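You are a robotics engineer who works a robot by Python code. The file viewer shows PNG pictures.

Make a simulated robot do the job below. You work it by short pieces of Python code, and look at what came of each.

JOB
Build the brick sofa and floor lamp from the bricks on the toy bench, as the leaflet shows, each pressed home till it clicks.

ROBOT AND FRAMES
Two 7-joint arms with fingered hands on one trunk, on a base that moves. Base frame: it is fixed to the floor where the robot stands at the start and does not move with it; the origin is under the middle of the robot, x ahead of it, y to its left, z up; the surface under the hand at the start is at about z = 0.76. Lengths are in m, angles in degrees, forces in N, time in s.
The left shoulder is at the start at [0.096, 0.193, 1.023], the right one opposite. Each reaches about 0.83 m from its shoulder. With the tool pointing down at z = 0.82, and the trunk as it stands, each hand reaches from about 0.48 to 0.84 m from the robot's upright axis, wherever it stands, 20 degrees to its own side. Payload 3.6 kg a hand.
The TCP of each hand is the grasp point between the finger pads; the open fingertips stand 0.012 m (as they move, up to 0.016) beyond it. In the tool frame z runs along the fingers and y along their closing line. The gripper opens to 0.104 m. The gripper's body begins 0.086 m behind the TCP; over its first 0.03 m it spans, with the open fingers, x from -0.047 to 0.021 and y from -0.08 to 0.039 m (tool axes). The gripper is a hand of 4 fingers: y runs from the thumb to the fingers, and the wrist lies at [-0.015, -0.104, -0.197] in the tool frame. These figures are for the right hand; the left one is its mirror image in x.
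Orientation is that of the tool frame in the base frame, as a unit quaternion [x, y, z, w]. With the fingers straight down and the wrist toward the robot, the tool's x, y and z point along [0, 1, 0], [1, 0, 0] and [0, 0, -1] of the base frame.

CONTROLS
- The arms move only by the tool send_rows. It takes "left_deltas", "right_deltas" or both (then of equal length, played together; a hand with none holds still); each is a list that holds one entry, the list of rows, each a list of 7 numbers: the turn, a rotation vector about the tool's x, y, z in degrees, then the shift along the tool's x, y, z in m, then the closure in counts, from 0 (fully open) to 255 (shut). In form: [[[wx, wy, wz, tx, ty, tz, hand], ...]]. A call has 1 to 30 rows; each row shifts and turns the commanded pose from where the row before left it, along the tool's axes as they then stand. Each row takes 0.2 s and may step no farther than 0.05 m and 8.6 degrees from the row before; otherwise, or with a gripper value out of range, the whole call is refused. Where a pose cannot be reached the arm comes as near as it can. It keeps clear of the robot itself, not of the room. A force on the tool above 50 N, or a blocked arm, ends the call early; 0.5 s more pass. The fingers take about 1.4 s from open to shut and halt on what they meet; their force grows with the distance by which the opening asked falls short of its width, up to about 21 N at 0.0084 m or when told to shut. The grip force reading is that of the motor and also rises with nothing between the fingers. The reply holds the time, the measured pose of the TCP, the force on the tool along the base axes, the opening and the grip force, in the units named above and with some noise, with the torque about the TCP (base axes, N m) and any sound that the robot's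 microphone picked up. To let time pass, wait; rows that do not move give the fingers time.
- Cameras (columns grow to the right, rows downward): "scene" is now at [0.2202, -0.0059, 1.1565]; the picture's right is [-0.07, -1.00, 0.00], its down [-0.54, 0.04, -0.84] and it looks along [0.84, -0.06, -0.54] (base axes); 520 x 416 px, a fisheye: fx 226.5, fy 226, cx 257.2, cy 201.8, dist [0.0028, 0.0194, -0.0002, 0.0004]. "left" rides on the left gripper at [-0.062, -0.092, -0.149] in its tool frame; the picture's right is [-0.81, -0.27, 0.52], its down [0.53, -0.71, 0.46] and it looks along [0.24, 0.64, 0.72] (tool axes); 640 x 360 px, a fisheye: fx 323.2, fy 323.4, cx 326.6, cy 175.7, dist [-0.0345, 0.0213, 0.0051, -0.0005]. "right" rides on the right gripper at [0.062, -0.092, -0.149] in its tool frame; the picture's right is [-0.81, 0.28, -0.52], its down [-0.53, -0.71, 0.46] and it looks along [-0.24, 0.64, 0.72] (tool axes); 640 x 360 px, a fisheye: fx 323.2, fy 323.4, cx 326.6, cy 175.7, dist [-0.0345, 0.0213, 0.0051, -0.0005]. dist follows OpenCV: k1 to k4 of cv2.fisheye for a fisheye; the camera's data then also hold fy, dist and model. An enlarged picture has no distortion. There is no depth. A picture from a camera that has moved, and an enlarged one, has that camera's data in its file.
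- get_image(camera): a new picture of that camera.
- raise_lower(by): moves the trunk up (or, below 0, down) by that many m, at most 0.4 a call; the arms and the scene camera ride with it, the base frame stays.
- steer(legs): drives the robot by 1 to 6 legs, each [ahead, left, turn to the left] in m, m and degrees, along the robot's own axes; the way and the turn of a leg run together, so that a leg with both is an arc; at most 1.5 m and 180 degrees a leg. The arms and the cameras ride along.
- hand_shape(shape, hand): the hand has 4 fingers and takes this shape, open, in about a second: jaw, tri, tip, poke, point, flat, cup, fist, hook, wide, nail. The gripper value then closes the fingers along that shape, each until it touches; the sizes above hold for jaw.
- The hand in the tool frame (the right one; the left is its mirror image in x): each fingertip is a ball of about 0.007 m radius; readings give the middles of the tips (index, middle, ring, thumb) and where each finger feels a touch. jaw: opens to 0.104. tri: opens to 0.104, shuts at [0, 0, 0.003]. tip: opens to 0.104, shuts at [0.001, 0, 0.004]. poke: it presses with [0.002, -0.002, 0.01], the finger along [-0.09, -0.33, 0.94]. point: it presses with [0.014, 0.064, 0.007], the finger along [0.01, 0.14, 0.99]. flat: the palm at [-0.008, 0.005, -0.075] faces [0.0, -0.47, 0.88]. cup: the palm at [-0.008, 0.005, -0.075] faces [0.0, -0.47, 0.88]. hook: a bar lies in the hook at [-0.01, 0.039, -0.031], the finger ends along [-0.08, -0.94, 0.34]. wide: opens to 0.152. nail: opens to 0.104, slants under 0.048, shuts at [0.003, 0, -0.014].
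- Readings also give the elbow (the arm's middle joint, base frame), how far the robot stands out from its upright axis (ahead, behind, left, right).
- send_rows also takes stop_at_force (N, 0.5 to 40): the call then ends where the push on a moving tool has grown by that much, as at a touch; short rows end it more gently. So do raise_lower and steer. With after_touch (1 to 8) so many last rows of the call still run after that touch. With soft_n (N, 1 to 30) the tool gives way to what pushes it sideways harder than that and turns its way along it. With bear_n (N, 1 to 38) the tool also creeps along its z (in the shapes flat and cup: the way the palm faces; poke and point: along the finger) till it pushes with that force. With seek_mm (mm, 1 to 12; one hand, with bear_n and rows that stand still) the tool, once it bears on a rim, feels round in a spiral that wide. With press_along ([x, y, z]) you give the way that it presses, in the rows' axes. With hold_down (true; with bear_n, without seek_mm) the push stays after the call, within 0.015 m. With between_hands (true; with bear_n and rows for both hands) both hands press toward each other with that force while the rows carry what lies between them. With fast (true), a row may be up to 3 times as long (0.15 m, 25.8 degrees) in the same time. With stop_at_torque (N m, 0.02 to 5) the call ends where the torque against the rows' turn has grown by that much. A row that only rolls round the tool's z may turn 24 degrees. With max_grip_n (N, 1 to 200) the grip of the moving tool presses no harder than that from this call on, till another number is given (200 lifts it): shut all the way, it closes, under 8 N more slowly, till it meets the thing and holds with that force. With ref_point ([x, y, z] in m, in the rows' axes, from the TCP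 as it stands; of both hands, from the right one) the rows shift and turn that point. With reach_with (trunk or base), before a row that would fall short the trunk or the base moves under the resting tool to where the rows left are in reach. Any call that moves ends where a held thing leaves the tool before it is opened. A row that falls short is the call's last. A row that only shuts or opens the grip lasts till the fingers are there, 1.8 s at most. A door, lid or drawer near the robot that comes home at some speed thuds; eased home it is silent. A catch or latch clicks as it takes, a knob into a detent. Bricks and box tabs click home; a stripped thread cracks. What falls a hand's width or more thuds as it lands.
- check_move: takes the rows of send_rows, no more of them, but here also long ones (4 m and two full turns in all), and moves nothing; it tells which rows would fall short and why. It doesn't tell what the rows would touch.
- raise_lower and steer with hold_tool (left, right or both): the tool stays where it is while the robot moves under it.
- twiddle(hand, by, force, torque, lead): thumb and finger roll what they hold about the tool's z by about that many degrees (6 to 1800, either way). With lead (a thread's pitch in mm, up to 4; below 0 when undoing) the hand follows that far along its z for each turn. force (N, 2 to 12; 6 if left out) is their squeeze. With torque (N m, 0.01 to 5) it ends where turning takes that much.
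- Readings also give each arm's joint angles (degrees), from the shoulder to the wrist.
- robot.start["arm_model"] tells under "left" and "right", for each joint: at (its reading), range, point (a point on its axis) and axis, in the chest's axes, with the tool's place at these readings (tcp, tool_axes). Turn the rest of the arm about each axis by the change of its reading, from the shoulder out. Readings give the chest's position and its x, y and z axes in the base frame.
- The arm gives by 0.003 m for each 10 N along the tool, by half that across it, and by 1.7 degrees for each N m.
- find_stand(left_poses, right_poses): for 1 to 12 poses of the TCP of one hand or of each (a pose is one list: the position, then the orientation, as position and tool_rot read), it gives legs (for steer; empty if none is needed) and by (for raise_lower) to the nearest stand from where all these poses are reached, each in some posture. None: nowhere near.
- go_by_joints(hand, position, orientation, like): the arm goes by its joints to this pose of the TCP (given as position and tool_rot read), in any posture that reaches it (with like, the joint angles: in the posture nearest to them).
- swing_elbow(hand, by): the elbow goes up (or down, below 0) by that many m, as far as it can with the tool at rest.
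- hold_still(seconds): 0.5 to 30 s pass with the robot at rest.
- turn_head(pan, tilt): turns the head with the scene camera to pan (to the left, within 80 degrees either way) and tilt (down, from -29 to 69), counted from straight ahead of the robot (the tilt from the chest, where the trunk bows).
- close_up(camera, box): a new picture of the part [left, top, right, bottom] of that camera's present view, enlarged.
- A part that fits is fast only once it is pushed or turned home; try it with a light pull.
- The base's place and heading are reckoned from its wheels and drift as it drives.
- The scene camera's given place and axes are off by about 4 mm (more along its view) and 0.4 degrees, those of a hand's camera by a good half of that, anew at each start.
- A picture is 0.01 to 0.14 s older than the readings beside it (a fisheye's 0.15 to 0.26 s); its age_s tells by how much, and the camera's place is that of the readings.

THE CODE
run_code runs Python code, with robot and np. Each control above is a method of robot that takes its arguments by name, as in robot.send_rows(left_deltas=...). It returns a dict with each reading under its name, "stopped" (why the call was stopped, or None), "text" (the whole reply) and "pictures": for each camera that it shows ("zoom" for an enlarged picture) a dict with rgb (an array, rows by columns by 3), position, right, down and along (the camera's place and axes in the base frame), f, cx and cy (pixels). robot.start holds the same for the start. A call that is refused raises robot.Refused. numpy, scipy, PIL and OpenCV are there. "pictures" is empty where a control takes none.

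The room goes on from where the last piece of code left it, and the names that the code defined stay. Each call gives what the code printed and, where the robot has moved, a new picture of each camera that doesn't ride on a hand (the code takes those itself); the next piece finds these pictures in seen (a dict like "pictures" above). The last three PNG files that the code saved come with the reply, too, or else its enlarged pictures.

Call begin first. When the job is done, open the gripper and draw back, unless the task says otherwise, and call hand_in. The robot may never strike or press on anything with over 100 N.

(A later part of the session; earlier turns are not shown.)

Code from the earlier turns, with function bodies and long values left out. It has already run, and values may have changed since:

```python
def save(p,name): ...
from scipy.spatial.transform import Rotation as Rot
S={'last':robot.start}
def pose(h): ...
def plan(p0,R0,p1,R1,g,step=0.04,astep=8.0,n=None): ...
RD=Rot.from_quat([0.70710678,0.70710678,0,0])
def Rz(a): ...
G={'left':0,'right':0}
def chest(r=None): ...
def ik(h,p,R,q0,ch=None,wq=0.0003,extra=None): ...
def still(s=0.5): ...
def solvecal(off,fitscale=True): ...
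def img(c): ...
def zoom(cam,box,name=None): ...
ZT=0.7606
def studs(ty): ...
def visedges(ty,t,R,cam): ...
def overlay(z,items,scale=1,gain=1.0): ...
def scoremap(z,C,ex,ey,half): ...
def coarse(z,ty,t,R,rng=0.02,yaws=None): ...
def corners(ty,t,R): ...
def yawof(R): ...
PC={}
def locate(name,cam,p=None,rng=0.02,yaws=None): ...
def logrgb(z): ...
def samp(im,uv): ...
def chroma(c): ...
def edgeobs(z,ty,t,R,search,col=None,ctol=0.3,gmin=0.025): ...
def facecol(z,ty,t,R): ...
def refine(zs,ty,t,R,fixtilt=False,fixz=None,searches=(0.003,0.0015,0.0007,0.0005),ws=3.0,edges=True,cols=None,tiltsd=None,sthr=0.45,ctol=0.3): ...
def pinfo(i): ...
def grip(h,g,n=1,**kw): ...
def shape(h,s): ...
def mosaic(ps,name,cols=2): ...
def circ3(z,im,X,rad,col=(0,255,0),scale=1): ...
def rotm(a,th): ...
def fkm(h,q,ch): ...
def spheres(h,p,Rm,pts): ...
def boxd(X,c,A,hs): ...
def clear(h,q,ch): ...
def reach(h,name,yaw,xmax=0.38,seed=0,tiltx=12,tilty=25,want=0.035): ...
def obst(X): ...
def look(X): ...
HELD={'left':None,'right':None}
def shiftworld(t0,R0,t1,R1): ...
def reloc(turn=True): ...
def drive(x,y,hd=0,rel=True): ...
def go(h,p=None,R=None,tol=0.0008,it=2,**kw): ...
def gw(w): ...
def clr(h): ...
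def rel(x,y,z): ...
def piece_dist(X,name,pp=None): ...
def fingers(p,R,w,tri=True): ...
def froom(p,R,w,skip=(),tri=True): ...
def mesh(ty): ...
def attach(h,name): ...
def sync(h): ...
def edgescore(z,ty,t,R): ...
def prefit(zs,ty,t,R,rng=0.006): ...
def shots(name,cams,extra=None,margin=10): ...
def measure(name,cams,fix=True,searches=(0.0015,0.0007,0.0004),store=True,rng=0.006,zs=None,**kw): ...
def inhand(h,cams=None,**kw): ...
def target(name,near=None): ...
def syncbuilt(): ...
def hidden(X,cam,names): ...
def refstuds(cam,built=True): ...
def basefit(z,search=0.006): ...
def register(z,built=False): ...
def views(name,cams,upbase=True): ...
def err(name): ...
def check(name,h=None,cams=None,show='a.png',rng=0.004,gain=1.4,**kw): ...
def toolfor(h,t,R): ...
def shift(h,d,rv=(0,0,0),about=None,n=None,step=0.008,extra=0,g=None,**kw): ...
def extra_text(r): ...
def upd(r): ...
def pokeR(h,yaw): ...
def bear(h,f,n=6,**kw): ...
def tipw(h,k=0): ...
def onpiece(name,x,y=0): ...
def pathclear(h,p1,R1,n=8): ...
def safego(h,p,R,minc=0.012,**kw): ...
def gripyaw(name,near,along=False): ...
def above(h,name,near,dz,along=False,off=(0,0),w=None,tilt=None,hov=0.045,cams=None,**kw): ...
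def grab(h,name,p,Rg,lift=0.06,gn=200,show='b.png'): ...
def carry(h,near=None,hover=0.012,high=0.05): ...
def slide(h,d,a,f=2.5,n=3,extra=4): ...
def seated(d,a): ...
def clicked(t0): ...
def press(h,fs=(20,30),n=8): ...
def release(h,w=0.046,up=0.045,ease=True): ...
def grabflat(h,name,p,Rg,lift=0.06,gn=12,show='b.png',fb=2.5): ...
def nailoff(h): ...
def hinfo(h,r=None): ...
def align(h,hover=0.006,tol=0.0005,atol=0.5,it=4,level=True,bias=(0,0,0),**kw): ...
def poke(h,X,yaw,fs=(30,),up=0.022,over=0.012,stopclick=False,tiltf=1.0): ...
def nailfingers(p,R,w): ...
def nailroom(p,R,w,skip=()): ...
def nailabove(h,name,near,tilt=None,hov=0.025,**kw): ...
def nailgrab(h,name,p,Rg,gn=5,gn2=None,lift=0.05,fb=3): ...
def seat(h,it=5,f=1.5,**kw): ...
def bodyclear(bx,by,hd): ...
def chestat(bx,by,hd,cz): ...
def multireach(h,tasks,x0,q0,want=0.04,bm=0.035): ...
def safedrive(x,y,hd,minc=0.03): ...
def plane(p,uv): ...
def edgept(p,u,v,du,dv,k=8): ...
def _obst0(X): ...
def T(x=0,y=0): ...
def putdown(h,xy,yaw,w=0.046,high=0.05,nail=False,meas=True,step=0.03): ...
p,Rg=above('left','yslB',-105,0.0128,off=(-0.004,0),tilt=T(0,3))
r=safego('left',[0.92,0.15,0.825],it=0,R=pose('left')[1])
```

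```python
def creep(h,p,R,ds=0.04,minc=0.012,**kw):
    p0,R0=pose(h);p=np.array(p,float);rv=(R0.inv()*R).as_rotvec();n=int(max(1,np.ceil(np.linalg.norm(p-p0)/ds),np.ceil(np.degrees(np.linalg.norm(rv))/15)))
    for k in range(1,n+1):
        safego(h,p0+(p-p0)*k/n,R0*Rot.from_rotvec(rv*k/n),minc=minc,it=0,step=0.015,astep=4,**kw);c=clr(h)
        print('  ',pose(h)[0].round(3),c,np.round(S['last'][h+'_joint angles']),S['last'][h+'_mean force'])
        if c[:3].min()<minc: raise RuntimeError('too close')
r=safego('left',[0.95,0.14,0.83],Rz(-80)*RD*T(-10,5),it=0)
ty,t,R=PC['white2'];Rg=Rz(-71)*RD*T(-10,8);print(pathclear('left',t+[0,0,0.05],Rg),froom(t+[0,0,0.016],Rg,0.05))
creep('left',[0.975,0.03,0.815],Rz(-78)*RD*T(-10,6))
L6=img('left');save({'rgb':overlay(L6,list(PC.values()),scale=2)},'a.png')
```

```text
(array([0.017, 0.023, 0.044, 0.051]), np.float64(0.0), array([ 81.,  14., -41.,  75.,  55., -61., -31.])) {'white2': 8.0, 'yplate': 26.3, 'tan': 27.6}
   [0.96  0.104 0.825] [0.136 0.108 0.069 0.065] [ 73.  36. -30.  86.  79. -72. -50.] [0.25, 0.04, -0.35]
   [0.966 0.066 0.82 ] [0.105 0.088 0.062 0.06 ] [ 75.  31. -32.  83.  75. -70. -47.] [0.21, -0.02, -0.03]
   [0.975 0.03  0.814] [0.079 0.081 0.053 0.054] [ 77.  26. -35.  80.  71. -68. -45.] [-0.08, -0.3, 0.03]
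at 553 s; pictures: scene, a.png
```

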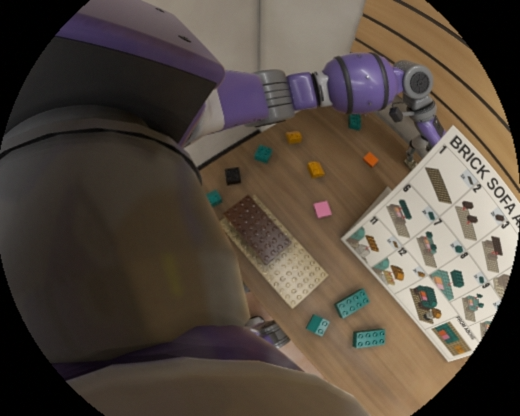

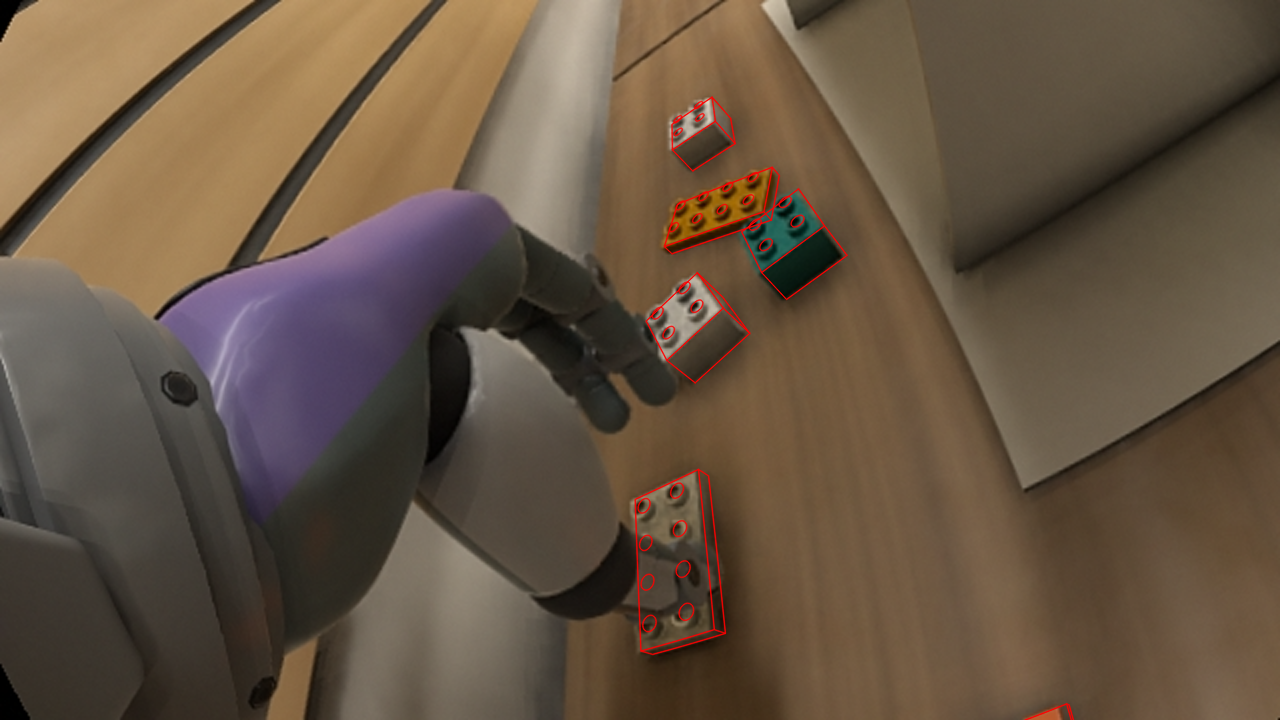

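```python
def bestgrip(h,t,yaw,txs=(-12,-8),tys=(-15,-10,-5,0,5,10),hov=0.03):
    out=[]
    for tx in txs:
        for ty_ in tys:
            Rg=Rz(yaw)*RD*T(tx,ty_);c1,e1,q=pathclear(h,t+[0,0,hov],Rg,n=4);c2,e2,q=pathclear(h,t,Rg,n=4);c=np.minimum(c1,c2);out.append((c[:3].min()-10*max(e1,e2),tx,ty_,c,q))
    out.sort(key=lambda a:-a[0])
    for o in out[:3]: print(o)
    return out[0]
o=bestgrip('left',t+[0,0,0.016],-71);tl=T(o[1],o[2])
creep('left',t+[0,0,0.05],Rz(-71)*RD*tl,g=gw(0.05))
p,Rg=above('left','white2',-71,0.0145,tilt=tl,hov=0.033)
```

```text
(np.float64(0.034), -12, 0, array([0.034, 0.036, 0.035, 0.015]), array([ 80.,  12., -38.,  65.,  64., -59., -39.]))
(np.float64(0.028), -12, -5, array([0.039, 0.043, 0.028, 0.015]), array([ 82.,  11., -37.,  60.,  69., -61., -41.]))
(np.float64(0.027), -12, 5, array([0.027, 0.03 , 0.041, 0.015]), array([ 78.,  13., -39.,  70.,  60., -57., -37.]))
   [ 0.979 -0.004  0.814] [0.06  0.075 0.046 0.053] [ 79.  22. -36.  77.  68. -66. -41.] [-0.05, 0.04, 0.02]
   [ 0.982 -0.034  0.811] [0.054 0.068 0.039 0.05 ] [ 80.  18. -37.  73.  66. -65. -38.] [0.1, 0.07, 0.3]
   [ 0.986 -0.067  0.81 ] [0.033 0.037 0.033 0.049] [ 82.  13. -38.  68.  64. -63. -35.] [-0.41, 0.14, 0.16]
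room {'white2': 7.7, 'tan': 25.4, 'yplate': 26.8}
white2 [ 0.9861 -0.0664  0.7606] d [0.92 1.06 0.  ] rpy [  0.     0.   -70.79] {'ne': [174], 'ns': [4], 'med': 0.25, 'inl': 0.82}
[81.7, 13.2, -37.9, 68.5, 63.5, -62.4, -34.9] [0.034 0.036 0.034 0.046]
at 560 s; pictures: scene, a.png
```

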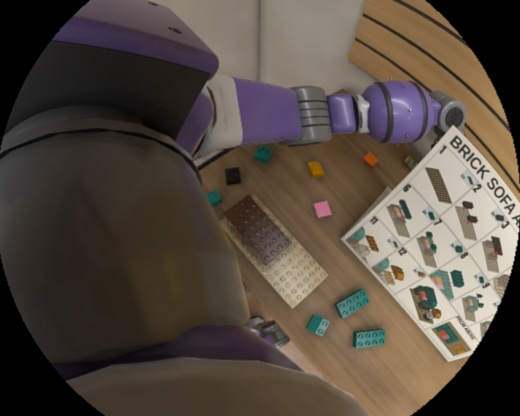

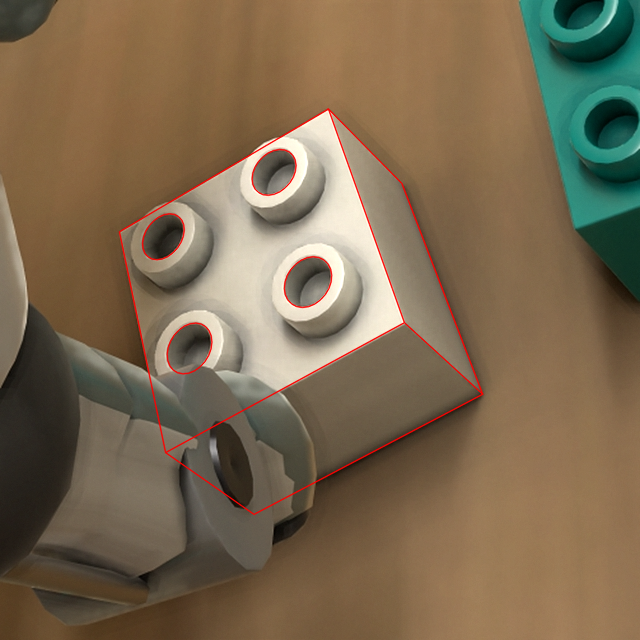

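```python
t=PC['white2'][1];o=bestgrip('left',t+[0,0,0.0165],-71,txs=(-7,),tys=(-8,-5,-2,0,3));tl=T(o[1],o[2])
p,Rg=above('left','white2',-71,0.0165,tilt=tl,hov=0.03,w=0.046)
zs=grab('left','white2',p,Rg,gn=12,lift=0.03)
creep('left',[0.975,0.03,0.812],pose('left')[1],ds=0.05);creep('left',[0.95,0.14,0.83],pose('left')[1],ds=0.06)
putdown('left',(0.865,0.30),yawof(PC['white2'][2])+10)
```

```text
(np.float64(0.025), -7, -5, array([0.028, 0.036, 0.025, 0.02 ]), array([ 85.,   9., -39.,  56.,  66., -65., -38.]))
(np.float64(0.025), -7, -2, array([0.025, 0.032, 0.029, 0.02 ]), array([ 84.,  10., -40.,  60.,  63., -64., -37.]))
(np.float64(0.023), -7, 0, array([0.023, 0.029, 0.031, 0.02 ]), array([ 83.,  11., -40.,  62.,  62., -63., -36.]))
room {'white2': 6.4, 'tan': 27.6, 'yplate': 29.3}
white2 [ 0.985  -0.0653  0.7606] d [-1.12  1.09  0.  ] rpy [  0.     0.   -70.78] {'ne': [167], 'ns': [4], 'med': 0.42, 'inl': 0.85}
[87.1, 9.9, -38.8, 58.8, 65.7, -68.2, -35.2] [0.027 0.038 0.024 0.05 ]
at [ 0.5  1.1 -0.1] [0.3, 0.0, -0.6]
w 0.0273 12.1 [-0.35, 0.11, -0.32] [[-0.0091, 0.0155, 0.0031], [0.0089, 0.0147, 0.0025], None, [0.0002, -0.0169, 0.0031]]
white2 [ 0.9846 -0.0639  0.7909] d [0.61 0.8  0.85] rpy [  1.1   -1.83 -68.79] {'ne': [134], 'ns': [4], 'med': 0.16, 'inl': 0.84}
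 in hand [ 1.41 -3.05 15.31] [6.2  5.32 2.08]
   [ 0.98  -0.017  0.81 ] [0.06  0.081 0.033 0.052] [ 83.  18. -37.  68.  69. -70. -35.] [0.2, -0.33, 0.15]
   [0.976 0.029 0.812] [0.075 0.094 0.039 0.054] [ 80.  24. -35.  74.  72. -72. -36.] [-0.04, 0.09, 0.1]
   [0.96  0.084 0.822] [0.108 0.104 0.055 0.062] [ 76.  32. -31.  80.  76. -75. -37.] [-0.14, -0.19, -0.1]
   [0.95  0.14  0.829] [0.157 0.141 0.066 0.07 ] [ 73.  38. -26.  84.  81. -78. -40.] [-0.15, 0.01, -0.11]
room {'yslA': 37.0, 'tealC': 56.6, 'yslB': 98.2}
white2 [0.8645 0.3016 0.7751] d [ 1.05  1.8  -0.93] rpy [ -1.24   0.64 -58.85] {'ne': [134], 'ns': [4], 'med': 0.23, 'inl': 0.83}
 in hand [ 3.29 -4.16 15.95] [4.88 5.53 1.87]
bear 2 moved [ 0.5 -0.7 -3.7] F [0.1, 0.9, 2.9] T [0.02, 0.01, 0.01] None
white2 [0.8633 0.2987 0.7606] d [-1.79 -0.59  0.  ] rpy [  0.     0.   -59.12] {'ne': [169], 'ns': [3], 'med': 0.24, 'inl': 0.97}
at 591 s; pictures: scene, a.png, b.png, c.png
```

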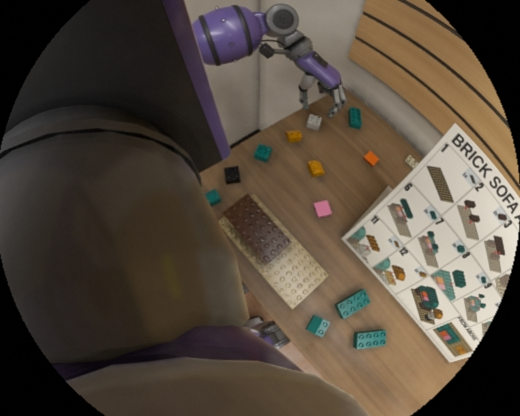

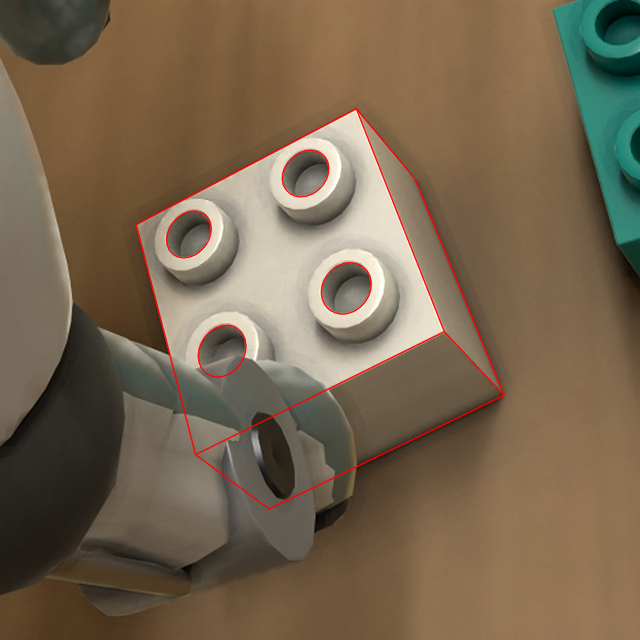

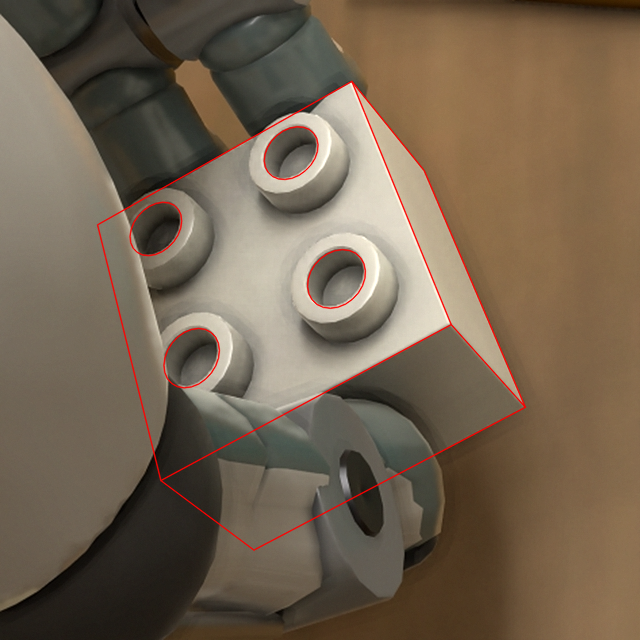

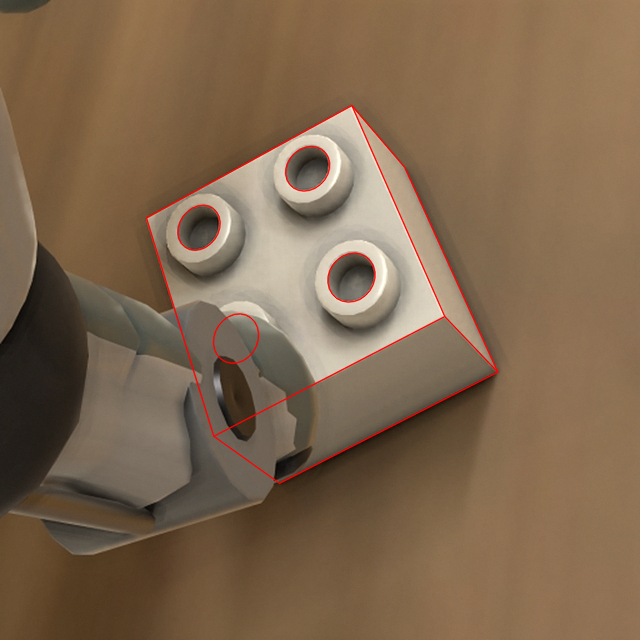

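```python
r=safego('left',[0.93,0.14,0.83],Rz(-80)*RD*T(-7,-12),it=0)
creep('left',[0.945,0.02,0.812],Rz(-81)*RD*T(-7,-14),ds=0.06)
zs,m=measure('t22B',['left']);zs,m=measure('yplate',['left'])
t=PC['t22B'][1];o=bestgrip('left',t+[0,0,0.016],-81,txs=(-6,),tys=(-22,-18,-15,-12,-8));tl=T(o[1],o[2]);print(froom(t+[0,0,0.016],Rz(-81)*RD*tl,0.044))
```

```text
[0.934 0.098 0.823] [0.137 0.097 0.06  0.067] [ 79.  32. -31.  75.  86. -85. -44.] [0.14, -0.25, 0.04]
   [0.941 0.062 0.82 ] [0.11  0.073 0.048 0.063] [ 82.  27. -33.  70.  84. -84. -44.] [0.17, -0.03, 0.32]
   [0.946 0.02  0.811] [0.083 0.06  0.043 0.055] [ 84.  21. -35.  66.  82. -82. -43.] [-0.27, 0.07, -0.02]
t22B [ 0.9337 -0.0801  0.7606] d [1.43 2.6  0.  ] rpy [  0.     0.   -81.27] {'ne': [128], 'ns': [4], 'med': 0.42, 'inl': 0.79}
yplate [ 0.9682 -0.1417  0.7606] d [1.16 2.61 0.  ] rpy [  0.     0.   -20.45] {'ne': [31], 'ns': [7], 'med': 0.79, 'inl': 0.67}
(np.float64(0.026), -6, -22, array([0.03 , 0.041, 0.026, 0.019]), array([ 90.,   4., -39.,  41.,  80., -78., -46.]))
(np.float64(0.026), -6, -18, array([0.026, 0.038, 0.038, 0.019]), array([ 88.,   6., -40.,  48.,  78., -76., -44.]))
(np.float64(0.023), -6, -15, array([0.023, 0.034, 0.043, 0.02 ]), array([ 87.,   8., -41.,  53.,  76., -74., -43.]))
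{'yplate': 2.9, 't22B': 5.5, 'tan': 61.9}
at 597 s; pictures: scene, 1263_zoom.png, 1265_zoom.png
```

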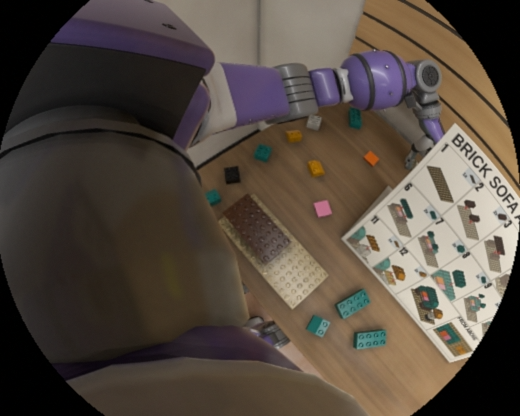

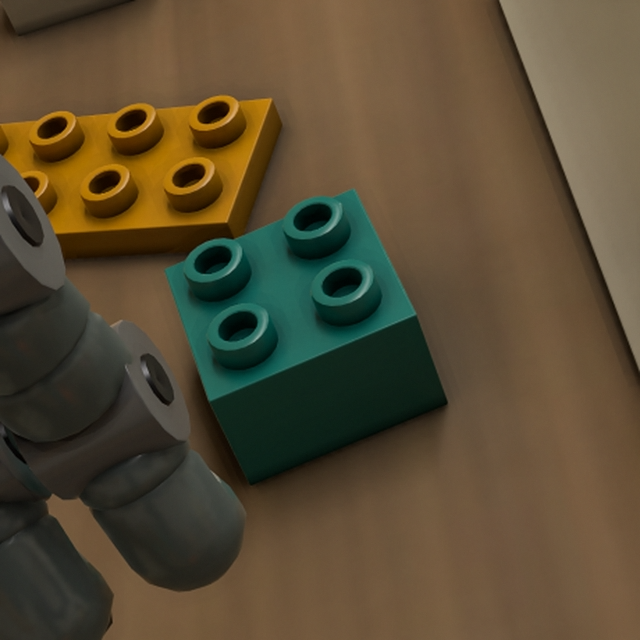

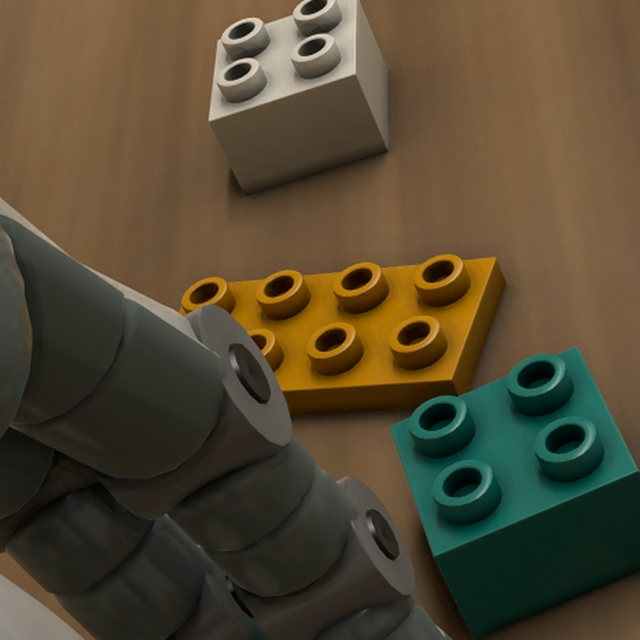

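```python
tl=T(-6,-17)
creep('left',t+[0,0,0.046],Rz(-81.3)*RD*tl,g=gw(0.043))
p,Rg=above('left','t22B',-81,0.0158,tilt=tl,hov=0.03,w=0.043)
zs=grab('left','t22B',p,Rg,gn=12,lift=0.03)
creep('left',[0.94,0.03,0.812],pose('left')[1],ds=0.06);creep('left',[0.92,0.14,0.83],pose('left')[1],ds=0.06)
putdown('left',(0.85,0.21),yawof(PC['t22B'][2])+5)
```

```text
[ 0.943 -0.013  0.809] [0.065 0.056 0.041 0.054] [ 86.  17. -37.  62.  80. -81. -42.] [-0.31, 0.07, 0.19]
   [ 0.936 -0.048  0.808] [0.048 0.05  0.043 0.052] [ 87.  13. -38.  60.  78. -80. -39.] [-0.29, 0.2, 0.06]
   [ 0.933 -0.08   0.806] [0.026 0.039 0.041 0.05 ] [ 89.   8. -39.  54.  77. -78. -40.] [-0.03, -0.18, -0.12]
room {'yplate': 3.6, 't22B': 5.0, 'tan': 64.3}
t22B [ 0.933  -0.0806  0.7606] d [-0.73 -0.52  0.  ] rpy [  0.     0.   -80.98] {'ne': [72], 'ns': [4], 'med': 0.2, 'inl': 0.82}
[88.9, 7.9, -39.4, 54.2, 76.9, -78.1, -39.8] [0.025 0.038 0.041 0.05 ]
at [ 1.4 -1.1 -0.4] [0.2, 0.0, 0.2]
w 0.0262 12.1 [0.34, 0.14, -0.05] [[-0.0086, 0.0145, 0.0037], [0.0091, 0.0167, 0.0033], None, [0.0006, -0.0171, 0.0026]]
t22B [ 0.9329 -0.0777  0.7907] d [ 1.65  1.46 -0.3 ] rpy [  1.14  -0.42 -82.11] {'ne': [66], 'ns': [4], 'med': 0.17, 'inl': 0.82}
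 in hand [ 5.09 -5.41 14.53] [17.65  5.81 -1.21]
   [ 0.937 -0.024  0.811] [0.06  0.053 0.039 0.054] [ 87.  16. -38.  60.  80. -81. -40.] [0.31, 0.4, -0.06]
   [0.939 0.029 0.81 ] [0.09  0.057 0.039 0.053] [ 84.  22. -35.  64.  83. -84. -42.] [0.01, -0.57, -0.04]
   [0.929 0.085 0.82 ] [0.128 0.083 0.051 0.063] [ 81.  29. -32.  71.  86. -88. -43.] [-0.1, 0.01, 0.09]
   [0.92  0.139 0.83 ] [0.145 0.128 0.061 0.073] [ 78.  36. -28.  74.  90. -91. -45.] [-0.23, 0.0, -0.46]
room {'white2': 22.2, 'orange': 32.2, 'yslA': 46.8}
t22B [0.8517 0.2041 0.7728] d [ 0.31 -6.1  -3.44] rpy [  0.33  -1.79 -76.98] {'ne': [91], 'ns': [4], 'med': 0.21, 'inl': 0.71}
 in hand [ 4.98  0.19 18.73] [17.8   4.17 -1.76]
bear 2 moved [ 0.8  1.5 -6.5] F [-0.7, -0.1, 2.9] T [-0.01, -0.05, -0.05] None
t22B [0.8488 0.2114 0.7606] d [-0.4   1.44  0.  ] rpy [  0.     0.   -76.47] {'ne': [68], 'ns': [3], 'med': 0.19, 'inl': 0.78}
at 631 s; pictures: scene, a.png, b.png, c.png
```

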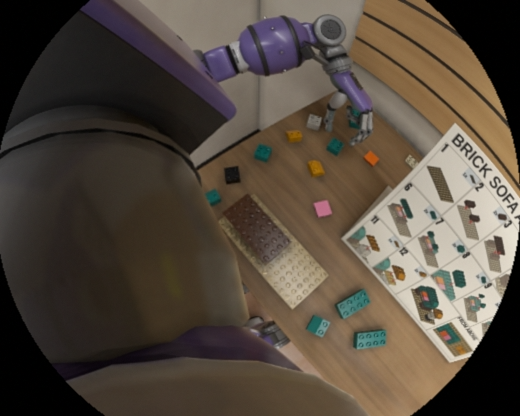

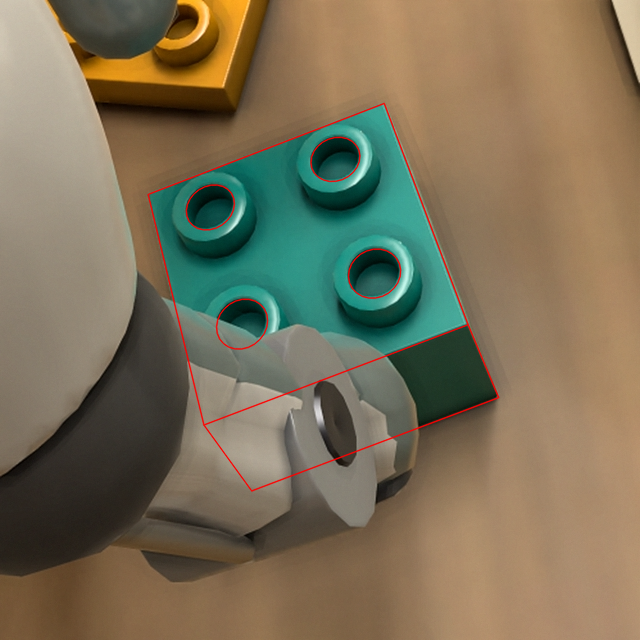

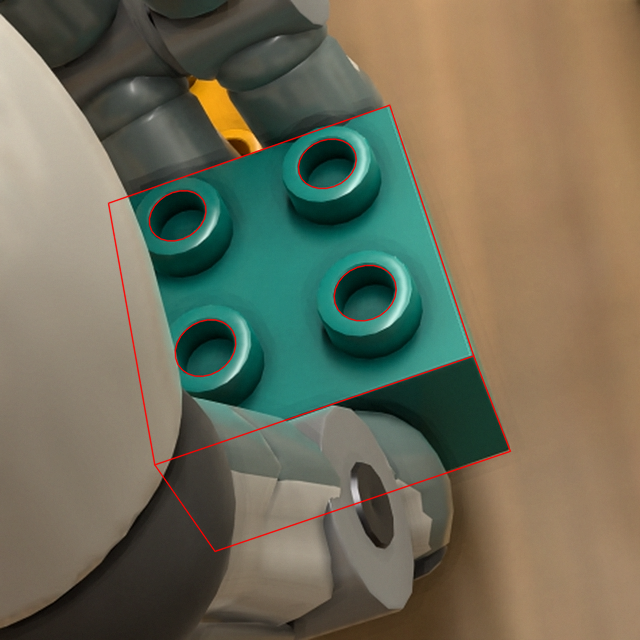

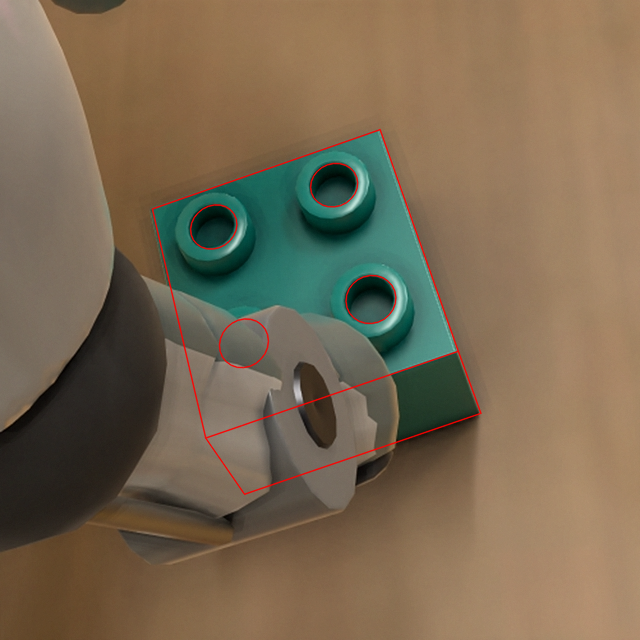

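```python
def tipgo(h,X,R,**kw):
    tip=np.array(S['last'][h+'_fingertips'][0]);return np.array(X)-R.apply(tip)
def drag(h,d,f=2.5,R1=None,step=0.008):
    p,R=pose(h);R1=R1 or R;tip=np.array(S['last'][h+'_fingertips'][0]);p1=p+R.apply(tip)+np.array(d)-R1.apply(tip)
    c,e,q=pathclear(h,p1,R1)
    if c[:3].min()<0.012 or e>0.002: raise RuntimeError(f'unsafe drag {c} {e}')
    rows=plan(p,R,p1,R1,G[h],step=step,astep=2)
    r=upd(robot.send_rows(**{h+'_deltas':[rows+[[0,0,0,0,0,0,G[h]]]*2]},bear_n=f,press_along=[float(x) for x in R.inv().apply([0,0,-1])]));print('drag',tipw(h).round(4),r[h+'_contact_force'],r['stopped'],clr(h));return r
r=safego('left',[0.95,0.13,0.84],Rz(-80)*RD*T(-5,10),it=0);shape('left','poke');still(1)
Rg=Rz(-80)*RD*T(-5,10);zs,m=measure('tan',['left'])
X=PC['tan'][1]+[0,0,0.0064+0.0075]
r=safego('left',tipgo('left',X+[0,0,0.025],Rg),Rg,it=0);r=safego('left',tipgo('left',X+[0,0,0.006],Rg),Rg,step=0.008)
bear('left',2.5,n=10);print((tipw('left')-X)*1000)
drag('left',[-0.008,0.06,0]);p=img('left');mosaic([overlay(p,list(PC.values()),scale=2)],'a.png')
```

```text
tan [1.0073 0.0337 0.7606] d [0.22 1.38 0.  ] rpy [ 0.    0.   91.65] {'ne': [176], 'ns': [4], 'med': 0.72, 'inl': 0.61}
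bear 2.5 moved [-1.1 -0.4 -5.5] F [0.0, 1.2, 4.1] T [-0.01, -0.02, -0.02] None
[-0.4878 -0.003  -0.4617]
drag [0.9983 0.0932 0.7752] [-0.4, 0.1, 3.9] None [0.143 0.126 0.032 0.023]
at 646 s; pictures: scene, a.png
```

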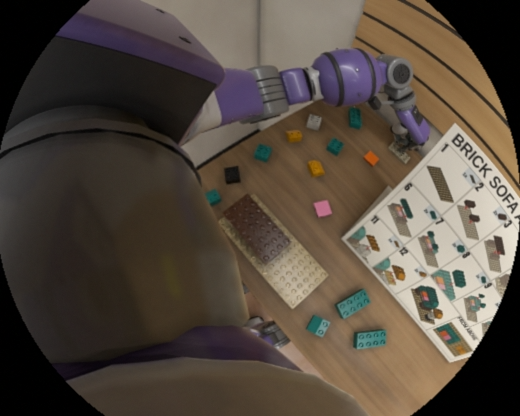

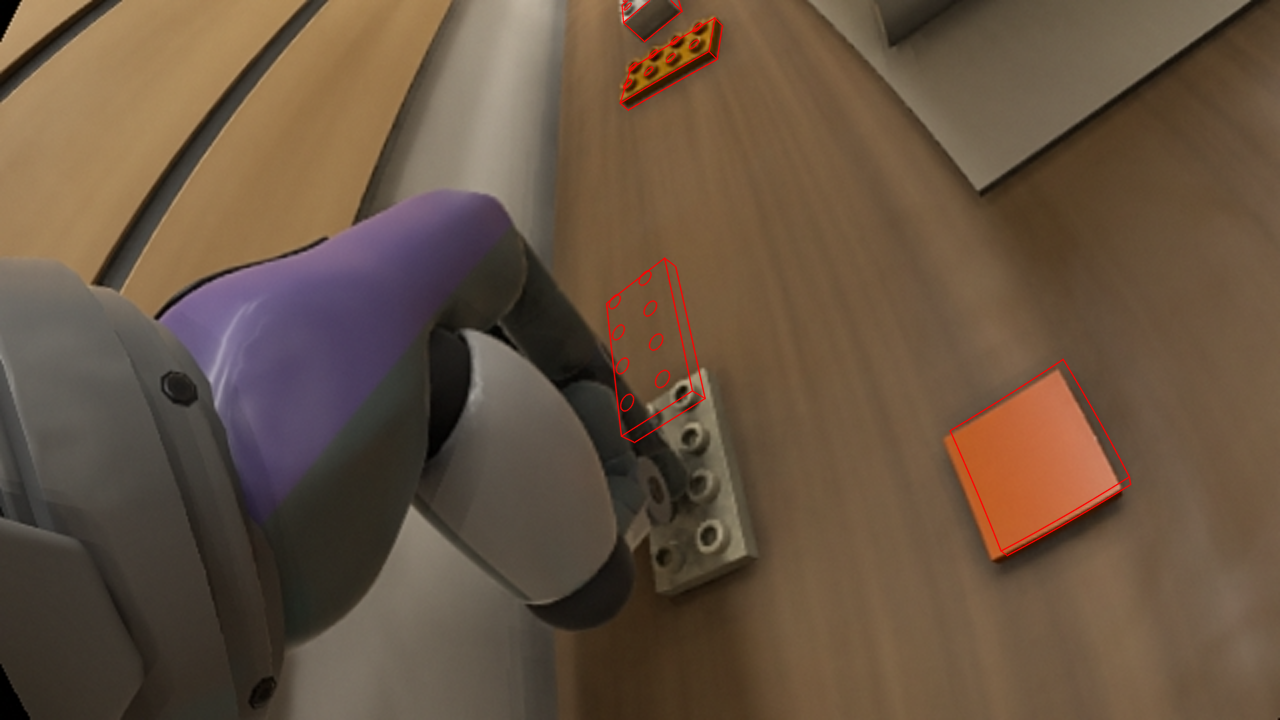

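```python
drag('left',[-0.014,0.075,0]);X=tipw('left');shift('left',[0,0,0.035],step=0.01);still()
PC['tan'][1]=np.array([X[0],X[1],ZT]);z=locate('tan','left',rng=0.008,yaws=np.arange(-30,30,1.));save({'rgb':overlay(z,[PC['tan']])},'a.png')
ty,t,R=PC['yplate'];out=[]
for px in (0,-0.016):
    X=t+R.apply([px,0,0.0064+0.0075])
    for yaw in (-75,-85,-95,-105):
        for tx in (-20,-27):
            for tyy in (-20,-10,0):
                Rg=Rz(yaw)*RD*T(tx,tyy);p=X-Rg.apply([-0.002,0,0.004]);q,e,a,pts=ik('left',p,Rg,[88,8,-40,50,76,-70,-45]);c=clear('left',q,chest()).min(0)
                out.append((round(c[:3].min()-5*e,3),px,yaw,tx,tyy,c.round(3),q.round(0)))
out.sort(key=lambda a:-a[0])
for o in out[:8]: print(o)
```

```text
drag [0.9854 0.1654 0.7747] [-0.8, -1.0, 1.6] None [0.2   0.17  0.048 0.023]
tan [0.9836 0.1658 0.7606] 92.3 8 1.05 0.28
(np.float64(0.025), -0.016, -95, -27, 0, array([0.025, 0.032, 0.036, 0.003]), array([ 87.,  -0., -31.,  37.,  88., -68., -82.]))
(np.float64(0.024), -0.016, -85, -27, -20, array([0.025, 0.032, 0.025, 0.003]), array([ 92.,  -4., -27.,  20.,  90., -69., -71.]))
(np.float64(0.023), 0, -85, -27, -10, array([0.023, 0.024, 0.031, 0.003]), array([ 89.,  -2., -29.,  30.,  88., -64., -73.]))
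(np.float64(0.02), -0.016, -85, -27, -10, array([0.029, 0.02 , 0.046, 0.003]), array([ 83.,   2., -31.,  43.,  86., -63., -66.]))
(np.float64(0.018), 0, -75, -20, -20, array([0.018, 0.02 , 0.026, 0.009]), array([ 90.,  -2., -33.,  32.,  83., -62., -54.]))
(np.float64(0.015), -0.016, -85, -20, -10, array([0.017, 0.015, 0.04 , 0.009]), array([ 87.,   1., -35.,  41.,  82., -65., -61.]))
(np.float64(0.015), -0.016, -85, -27, 0, array([0.026, 0.015, 0.062, 0.003]), array([ 79.,   5., -34.,  55.,  82., -58., -66.]))
(np.float64(0.014), 0, -75, -27, -20, array([0.029, 0.014, 0.03 , 0.003]), array([ 84.,   1., -29.,  39.,  86., -59., -56.]))
at 651 s; pictures: scene, a.png
```

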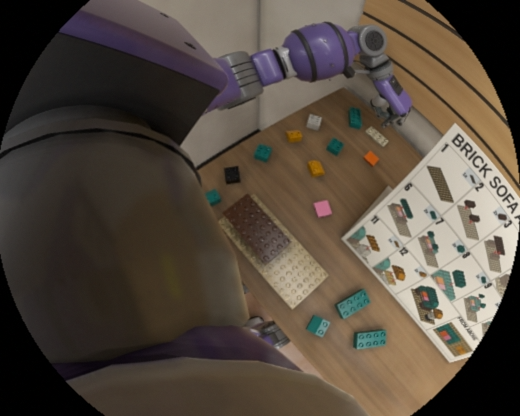

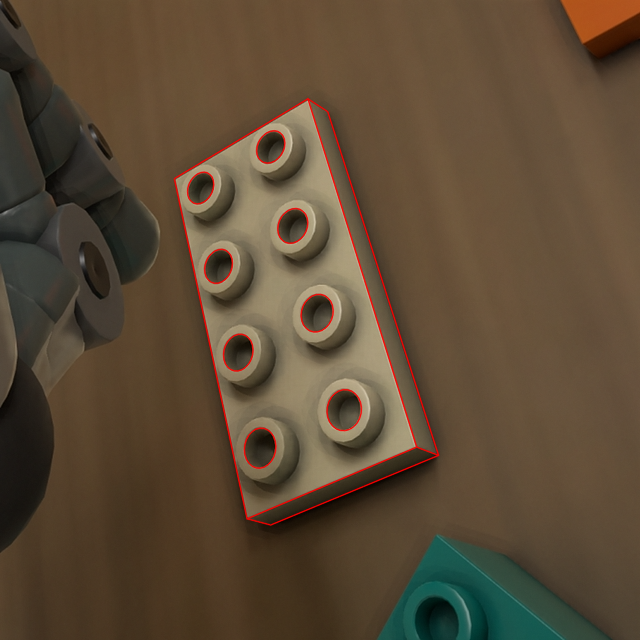

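```python
Rg=Rz(-86)*RD*T(-27,-9)
r=safego('left',[0.96,0.09,0.84],Rg,it=0)
X=PC['yplate'][1]+[0,0,0.0064+0.0075]
creep('left',tipgo('left',X+[0,0.05,0.025],Rg),Rg,ds=0.05);zs,m=measure('yplate',['left']);X=PC['yplate'][1]+[0,0,0.0064+0.0075]
creep('left',tipgo('left',X+[0,0,0.016],Rg),Rg,ds=0.03)
mosaic([overlay(img('left'),list(PC.values()),scale=2)],'a.png')
```

```text
[0.962 0.045 0.83 ] [0.146 0.082 0.043 0.057] [ 77.  24. -23.  64.  94. -79. -62.] [0.26, -0.11, -0.28]
   [0.965 0.    0.821] [0.116 0.074 0.04  0.048] [ 79.  19. -25.  61.  91. -76. -61.] [0.16, 0.0, 0.18]
   [ 0.966 -0.046  0.81 ] [0.087 0.075 0.035 0.037] [ 81.  13. -27.  55.  88. -72. -62.] [-0.37, -0.07, 0.25]
   [ 0.973 -0.093  0.801] [0.057 0.071 0.027 0.029] [ 85.   6. -28.  44.  87. -70. -66.] [-0.06, 0.06, 0.22]
yplate [ 0.9665 -0.1413  0.7606] d [-1.67  0.4   0.  ] rpy [  0.     0.   -20.34] {'ne': [27], 'ns': [6], 'med': 0.81, 'inl': 0.62}
   [ 0.971 -0.116  0.799] [0.039 0.048 0.029 0.025] [ 86.   3. -28.  41.  86. -67. -68.] [-0.43, -0.07, -0.03]
   [ 0.971 -0.142  0.792] [0.021 0.025 0.031 0.018] [ 88.  -1. -29.  35.  85. -65. -70.] [0.02, 0.12, 0.02]
at 662 s; pictures: scene, a.png
```

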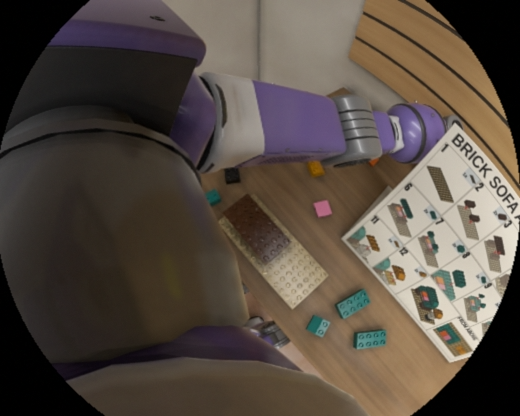

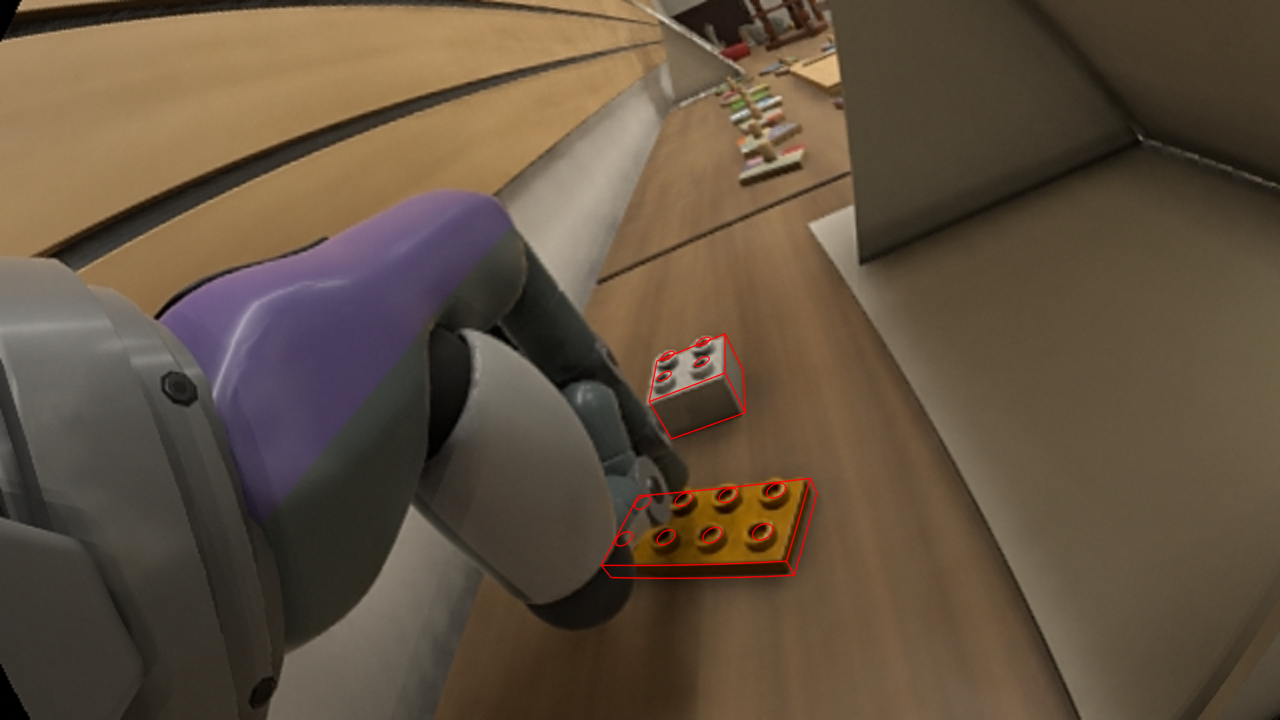

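```python
zs,m=measure('white1',['left'])
r=safego('left',tipgo('left',X+[0,0,0.006],Rg),Rg,step=0.005,it=1);bear('left',2.5,n=10);print((tipw('left')-X)*1000,S['last'].get('left_touch'))
drag('left',[0,0.05,0]);p1=img('left')
drag('left',[-0.003,0.14,0],R1=Rz(-86)*RD*T(-12,-4));X=tipw('left');shift('left',[0,0,0.035],step=0.01);still()
PC['yplate'][1]=np.array([X[0],X[1],ZT]);z=locate('yplate','left',rng=0.008,yaws=np.arange(-60,60,1.));mosaic([overlay(z,[PC['yplate']]),p1],'a.png')
```

```text
white1 [ 0.9665 -0.2162  0.7606] d [0.53 3.39 0.  ] rpy [ 0.    0.   -3.19] {'ne': [184], 'ns': [4], 'med': 0.25, 'inl': 0.76}
bear 2.5 moved [ 0.   1.2 -7.2] F [-0.3, 1.0, 2.9] T [0.02, 0.03, 0.01] None
[ 1.9398 -1.6858 -1.4713] [[0.001, 0.0015, 0.0076], None, None, None]
drag [ 0.9683 -0.0937  0.7724] [-0.1, -1.5, 3.0] None [0.058 0.068 0.03  0.   ]
drag [0.9652 0.0482 0.7731] [-0.5, 0.3, 3.0] None [0.13  0.084 0.04  0.015]
yplate [0.968  0.049  0.7606] -19.3 7 0.94 0.12
at 673 s; pictures: scene, a.png
```

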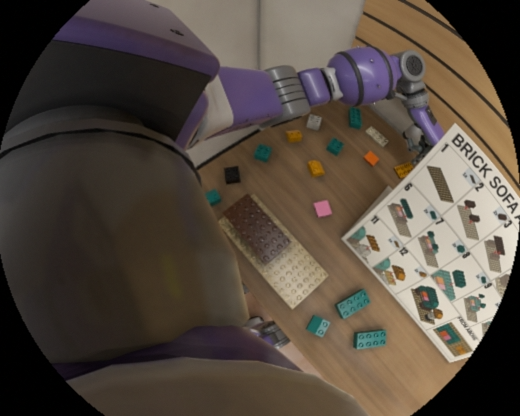

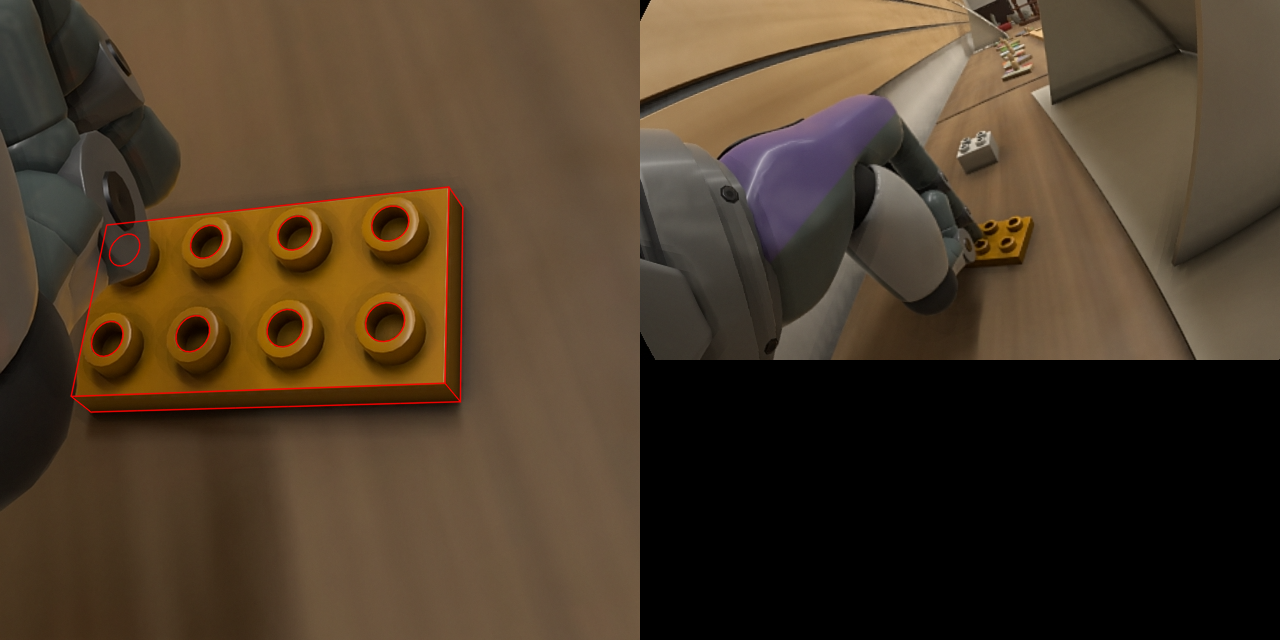

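```python
r=safego('left',[0.95,0.15,0.84],Rz(-60)*RD,it=0);r=safego('left',[0.96,0.17,0.84],Rz(0)*RD,it=0);print(r['left_joint angles'],clr('left'))
p,Rg=nailabove('left','tan',0)
nailgrab('left','tan',p,Rg,gn=5,gn2=7,lift=0.06)
```

```text
[66.8, 33.2, -25.4, 108.2, 23.3, -93.4, 38.9] [0.046 0.117 0.053 0.082]
room {'tan': 4.8, 'orange': 10.0, 'tealC': 39.7}
tan [0.9844 0.1648 0.7606] d [ 0.82 -1.    0.  ] rpy [ 0.    0.   92.15] {'ne': [198], 'ns': [8], 'med': 0.29, 'inl': 0.67}
[64.8, 29.7, -27.9, 98.1, 17.8, -83.7, 39.6] [0.079 0.11  0.028 0.026]
bear 3 moved [ 0.1  0.1 -8.2] F [-1.1, 0.3, 3.4] T [-0.04, -0.05, -0.01] None
at [-0.9  0.1 -2. ]
 w 0.0435 gf 0.1 F [-0.19, 0.41, 1.63] tips [[-0.0006, 0.0277, -0.014], [0.0089, -0.0045, -0.0462], [0.0246, -0.0065, -0.0542], [-0.0006, -0.0305, -0.0152]] touch [[-0.0052, 0.0252, -0.007], None, None, None]
bear 3 moved [-0.7  0.2 -0.6] F [-1.1, -0.9, 3.9] T [0.0, 0.0, -0.02] None
 w 0.0269 gf 4.9 F [-0.75, 0.78, 3.03] tips [[-0.0032, 0.0195, -0.0147], [0.0087, -0.0027, -0.056], [0.0247, -0.0052, -0.0642], [-0.0023, -0.0218, -0.015]] touch [[-0.0006, 0.0157, -0.0101], None, None, [-0.001, -0.0165, -0.011]]
bear 3 moved [0.  0.1 0. ] F [-0.7, 1.3, 3.1] T [-0.02, -0.03, 0.02] None
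 w 0.0269 gf 6.5 F [-0.56, 0.61, 2.95] tips [[-0.0032, 0.0195, -0.0147], [0.0084, -0.0031, -0.0586], [0.0254, -0.0044, -0.0652], [-0.0023, -0.0218, -0.015]] touch [[-0.001, 0.0148, -0.0106], None, None, [0.0003, -0.0167, -0.0098]]
tan [0.9831 0.1644 0.7726] d [-1.79 -0.13 -0.51] rpy [ 0.05 -4.14 91.23] {'ne': [150], 'ns': [6], 'med': 0.17, 'inl': 0.93}
 in hand [-0.11 -1.26 -7.98] [-0.11 -4.14 88.98]
 w 0.0269 gf 6.9 F [-0.14, -0.05, 0.27] tips [[-0.0032, 0.0195, -0.0147], [0.0084, -0.0031, -0.0586], [0.0254, -0.0044, -0.0652], [-0.0023, -0.0218, -0.015]] touch [[0.0002, 0.0151, -0.0103], None, None, [-0.0004, -0.016, -0.0091]]
tan [0.9823 0.1642 0.8194] d [-0.88  0.48 -2.02] rpy [ 0.19 -5.43 91.36] {'ne': [150], 'ns': [6], 'med': 0.18, 'inl': 0.95}
 in hand [ 0.4  -2.11 -5.97] [ 0.03 -5.42 89.1 ]
at 698 s; pictures: scene, a.png, b.png
```

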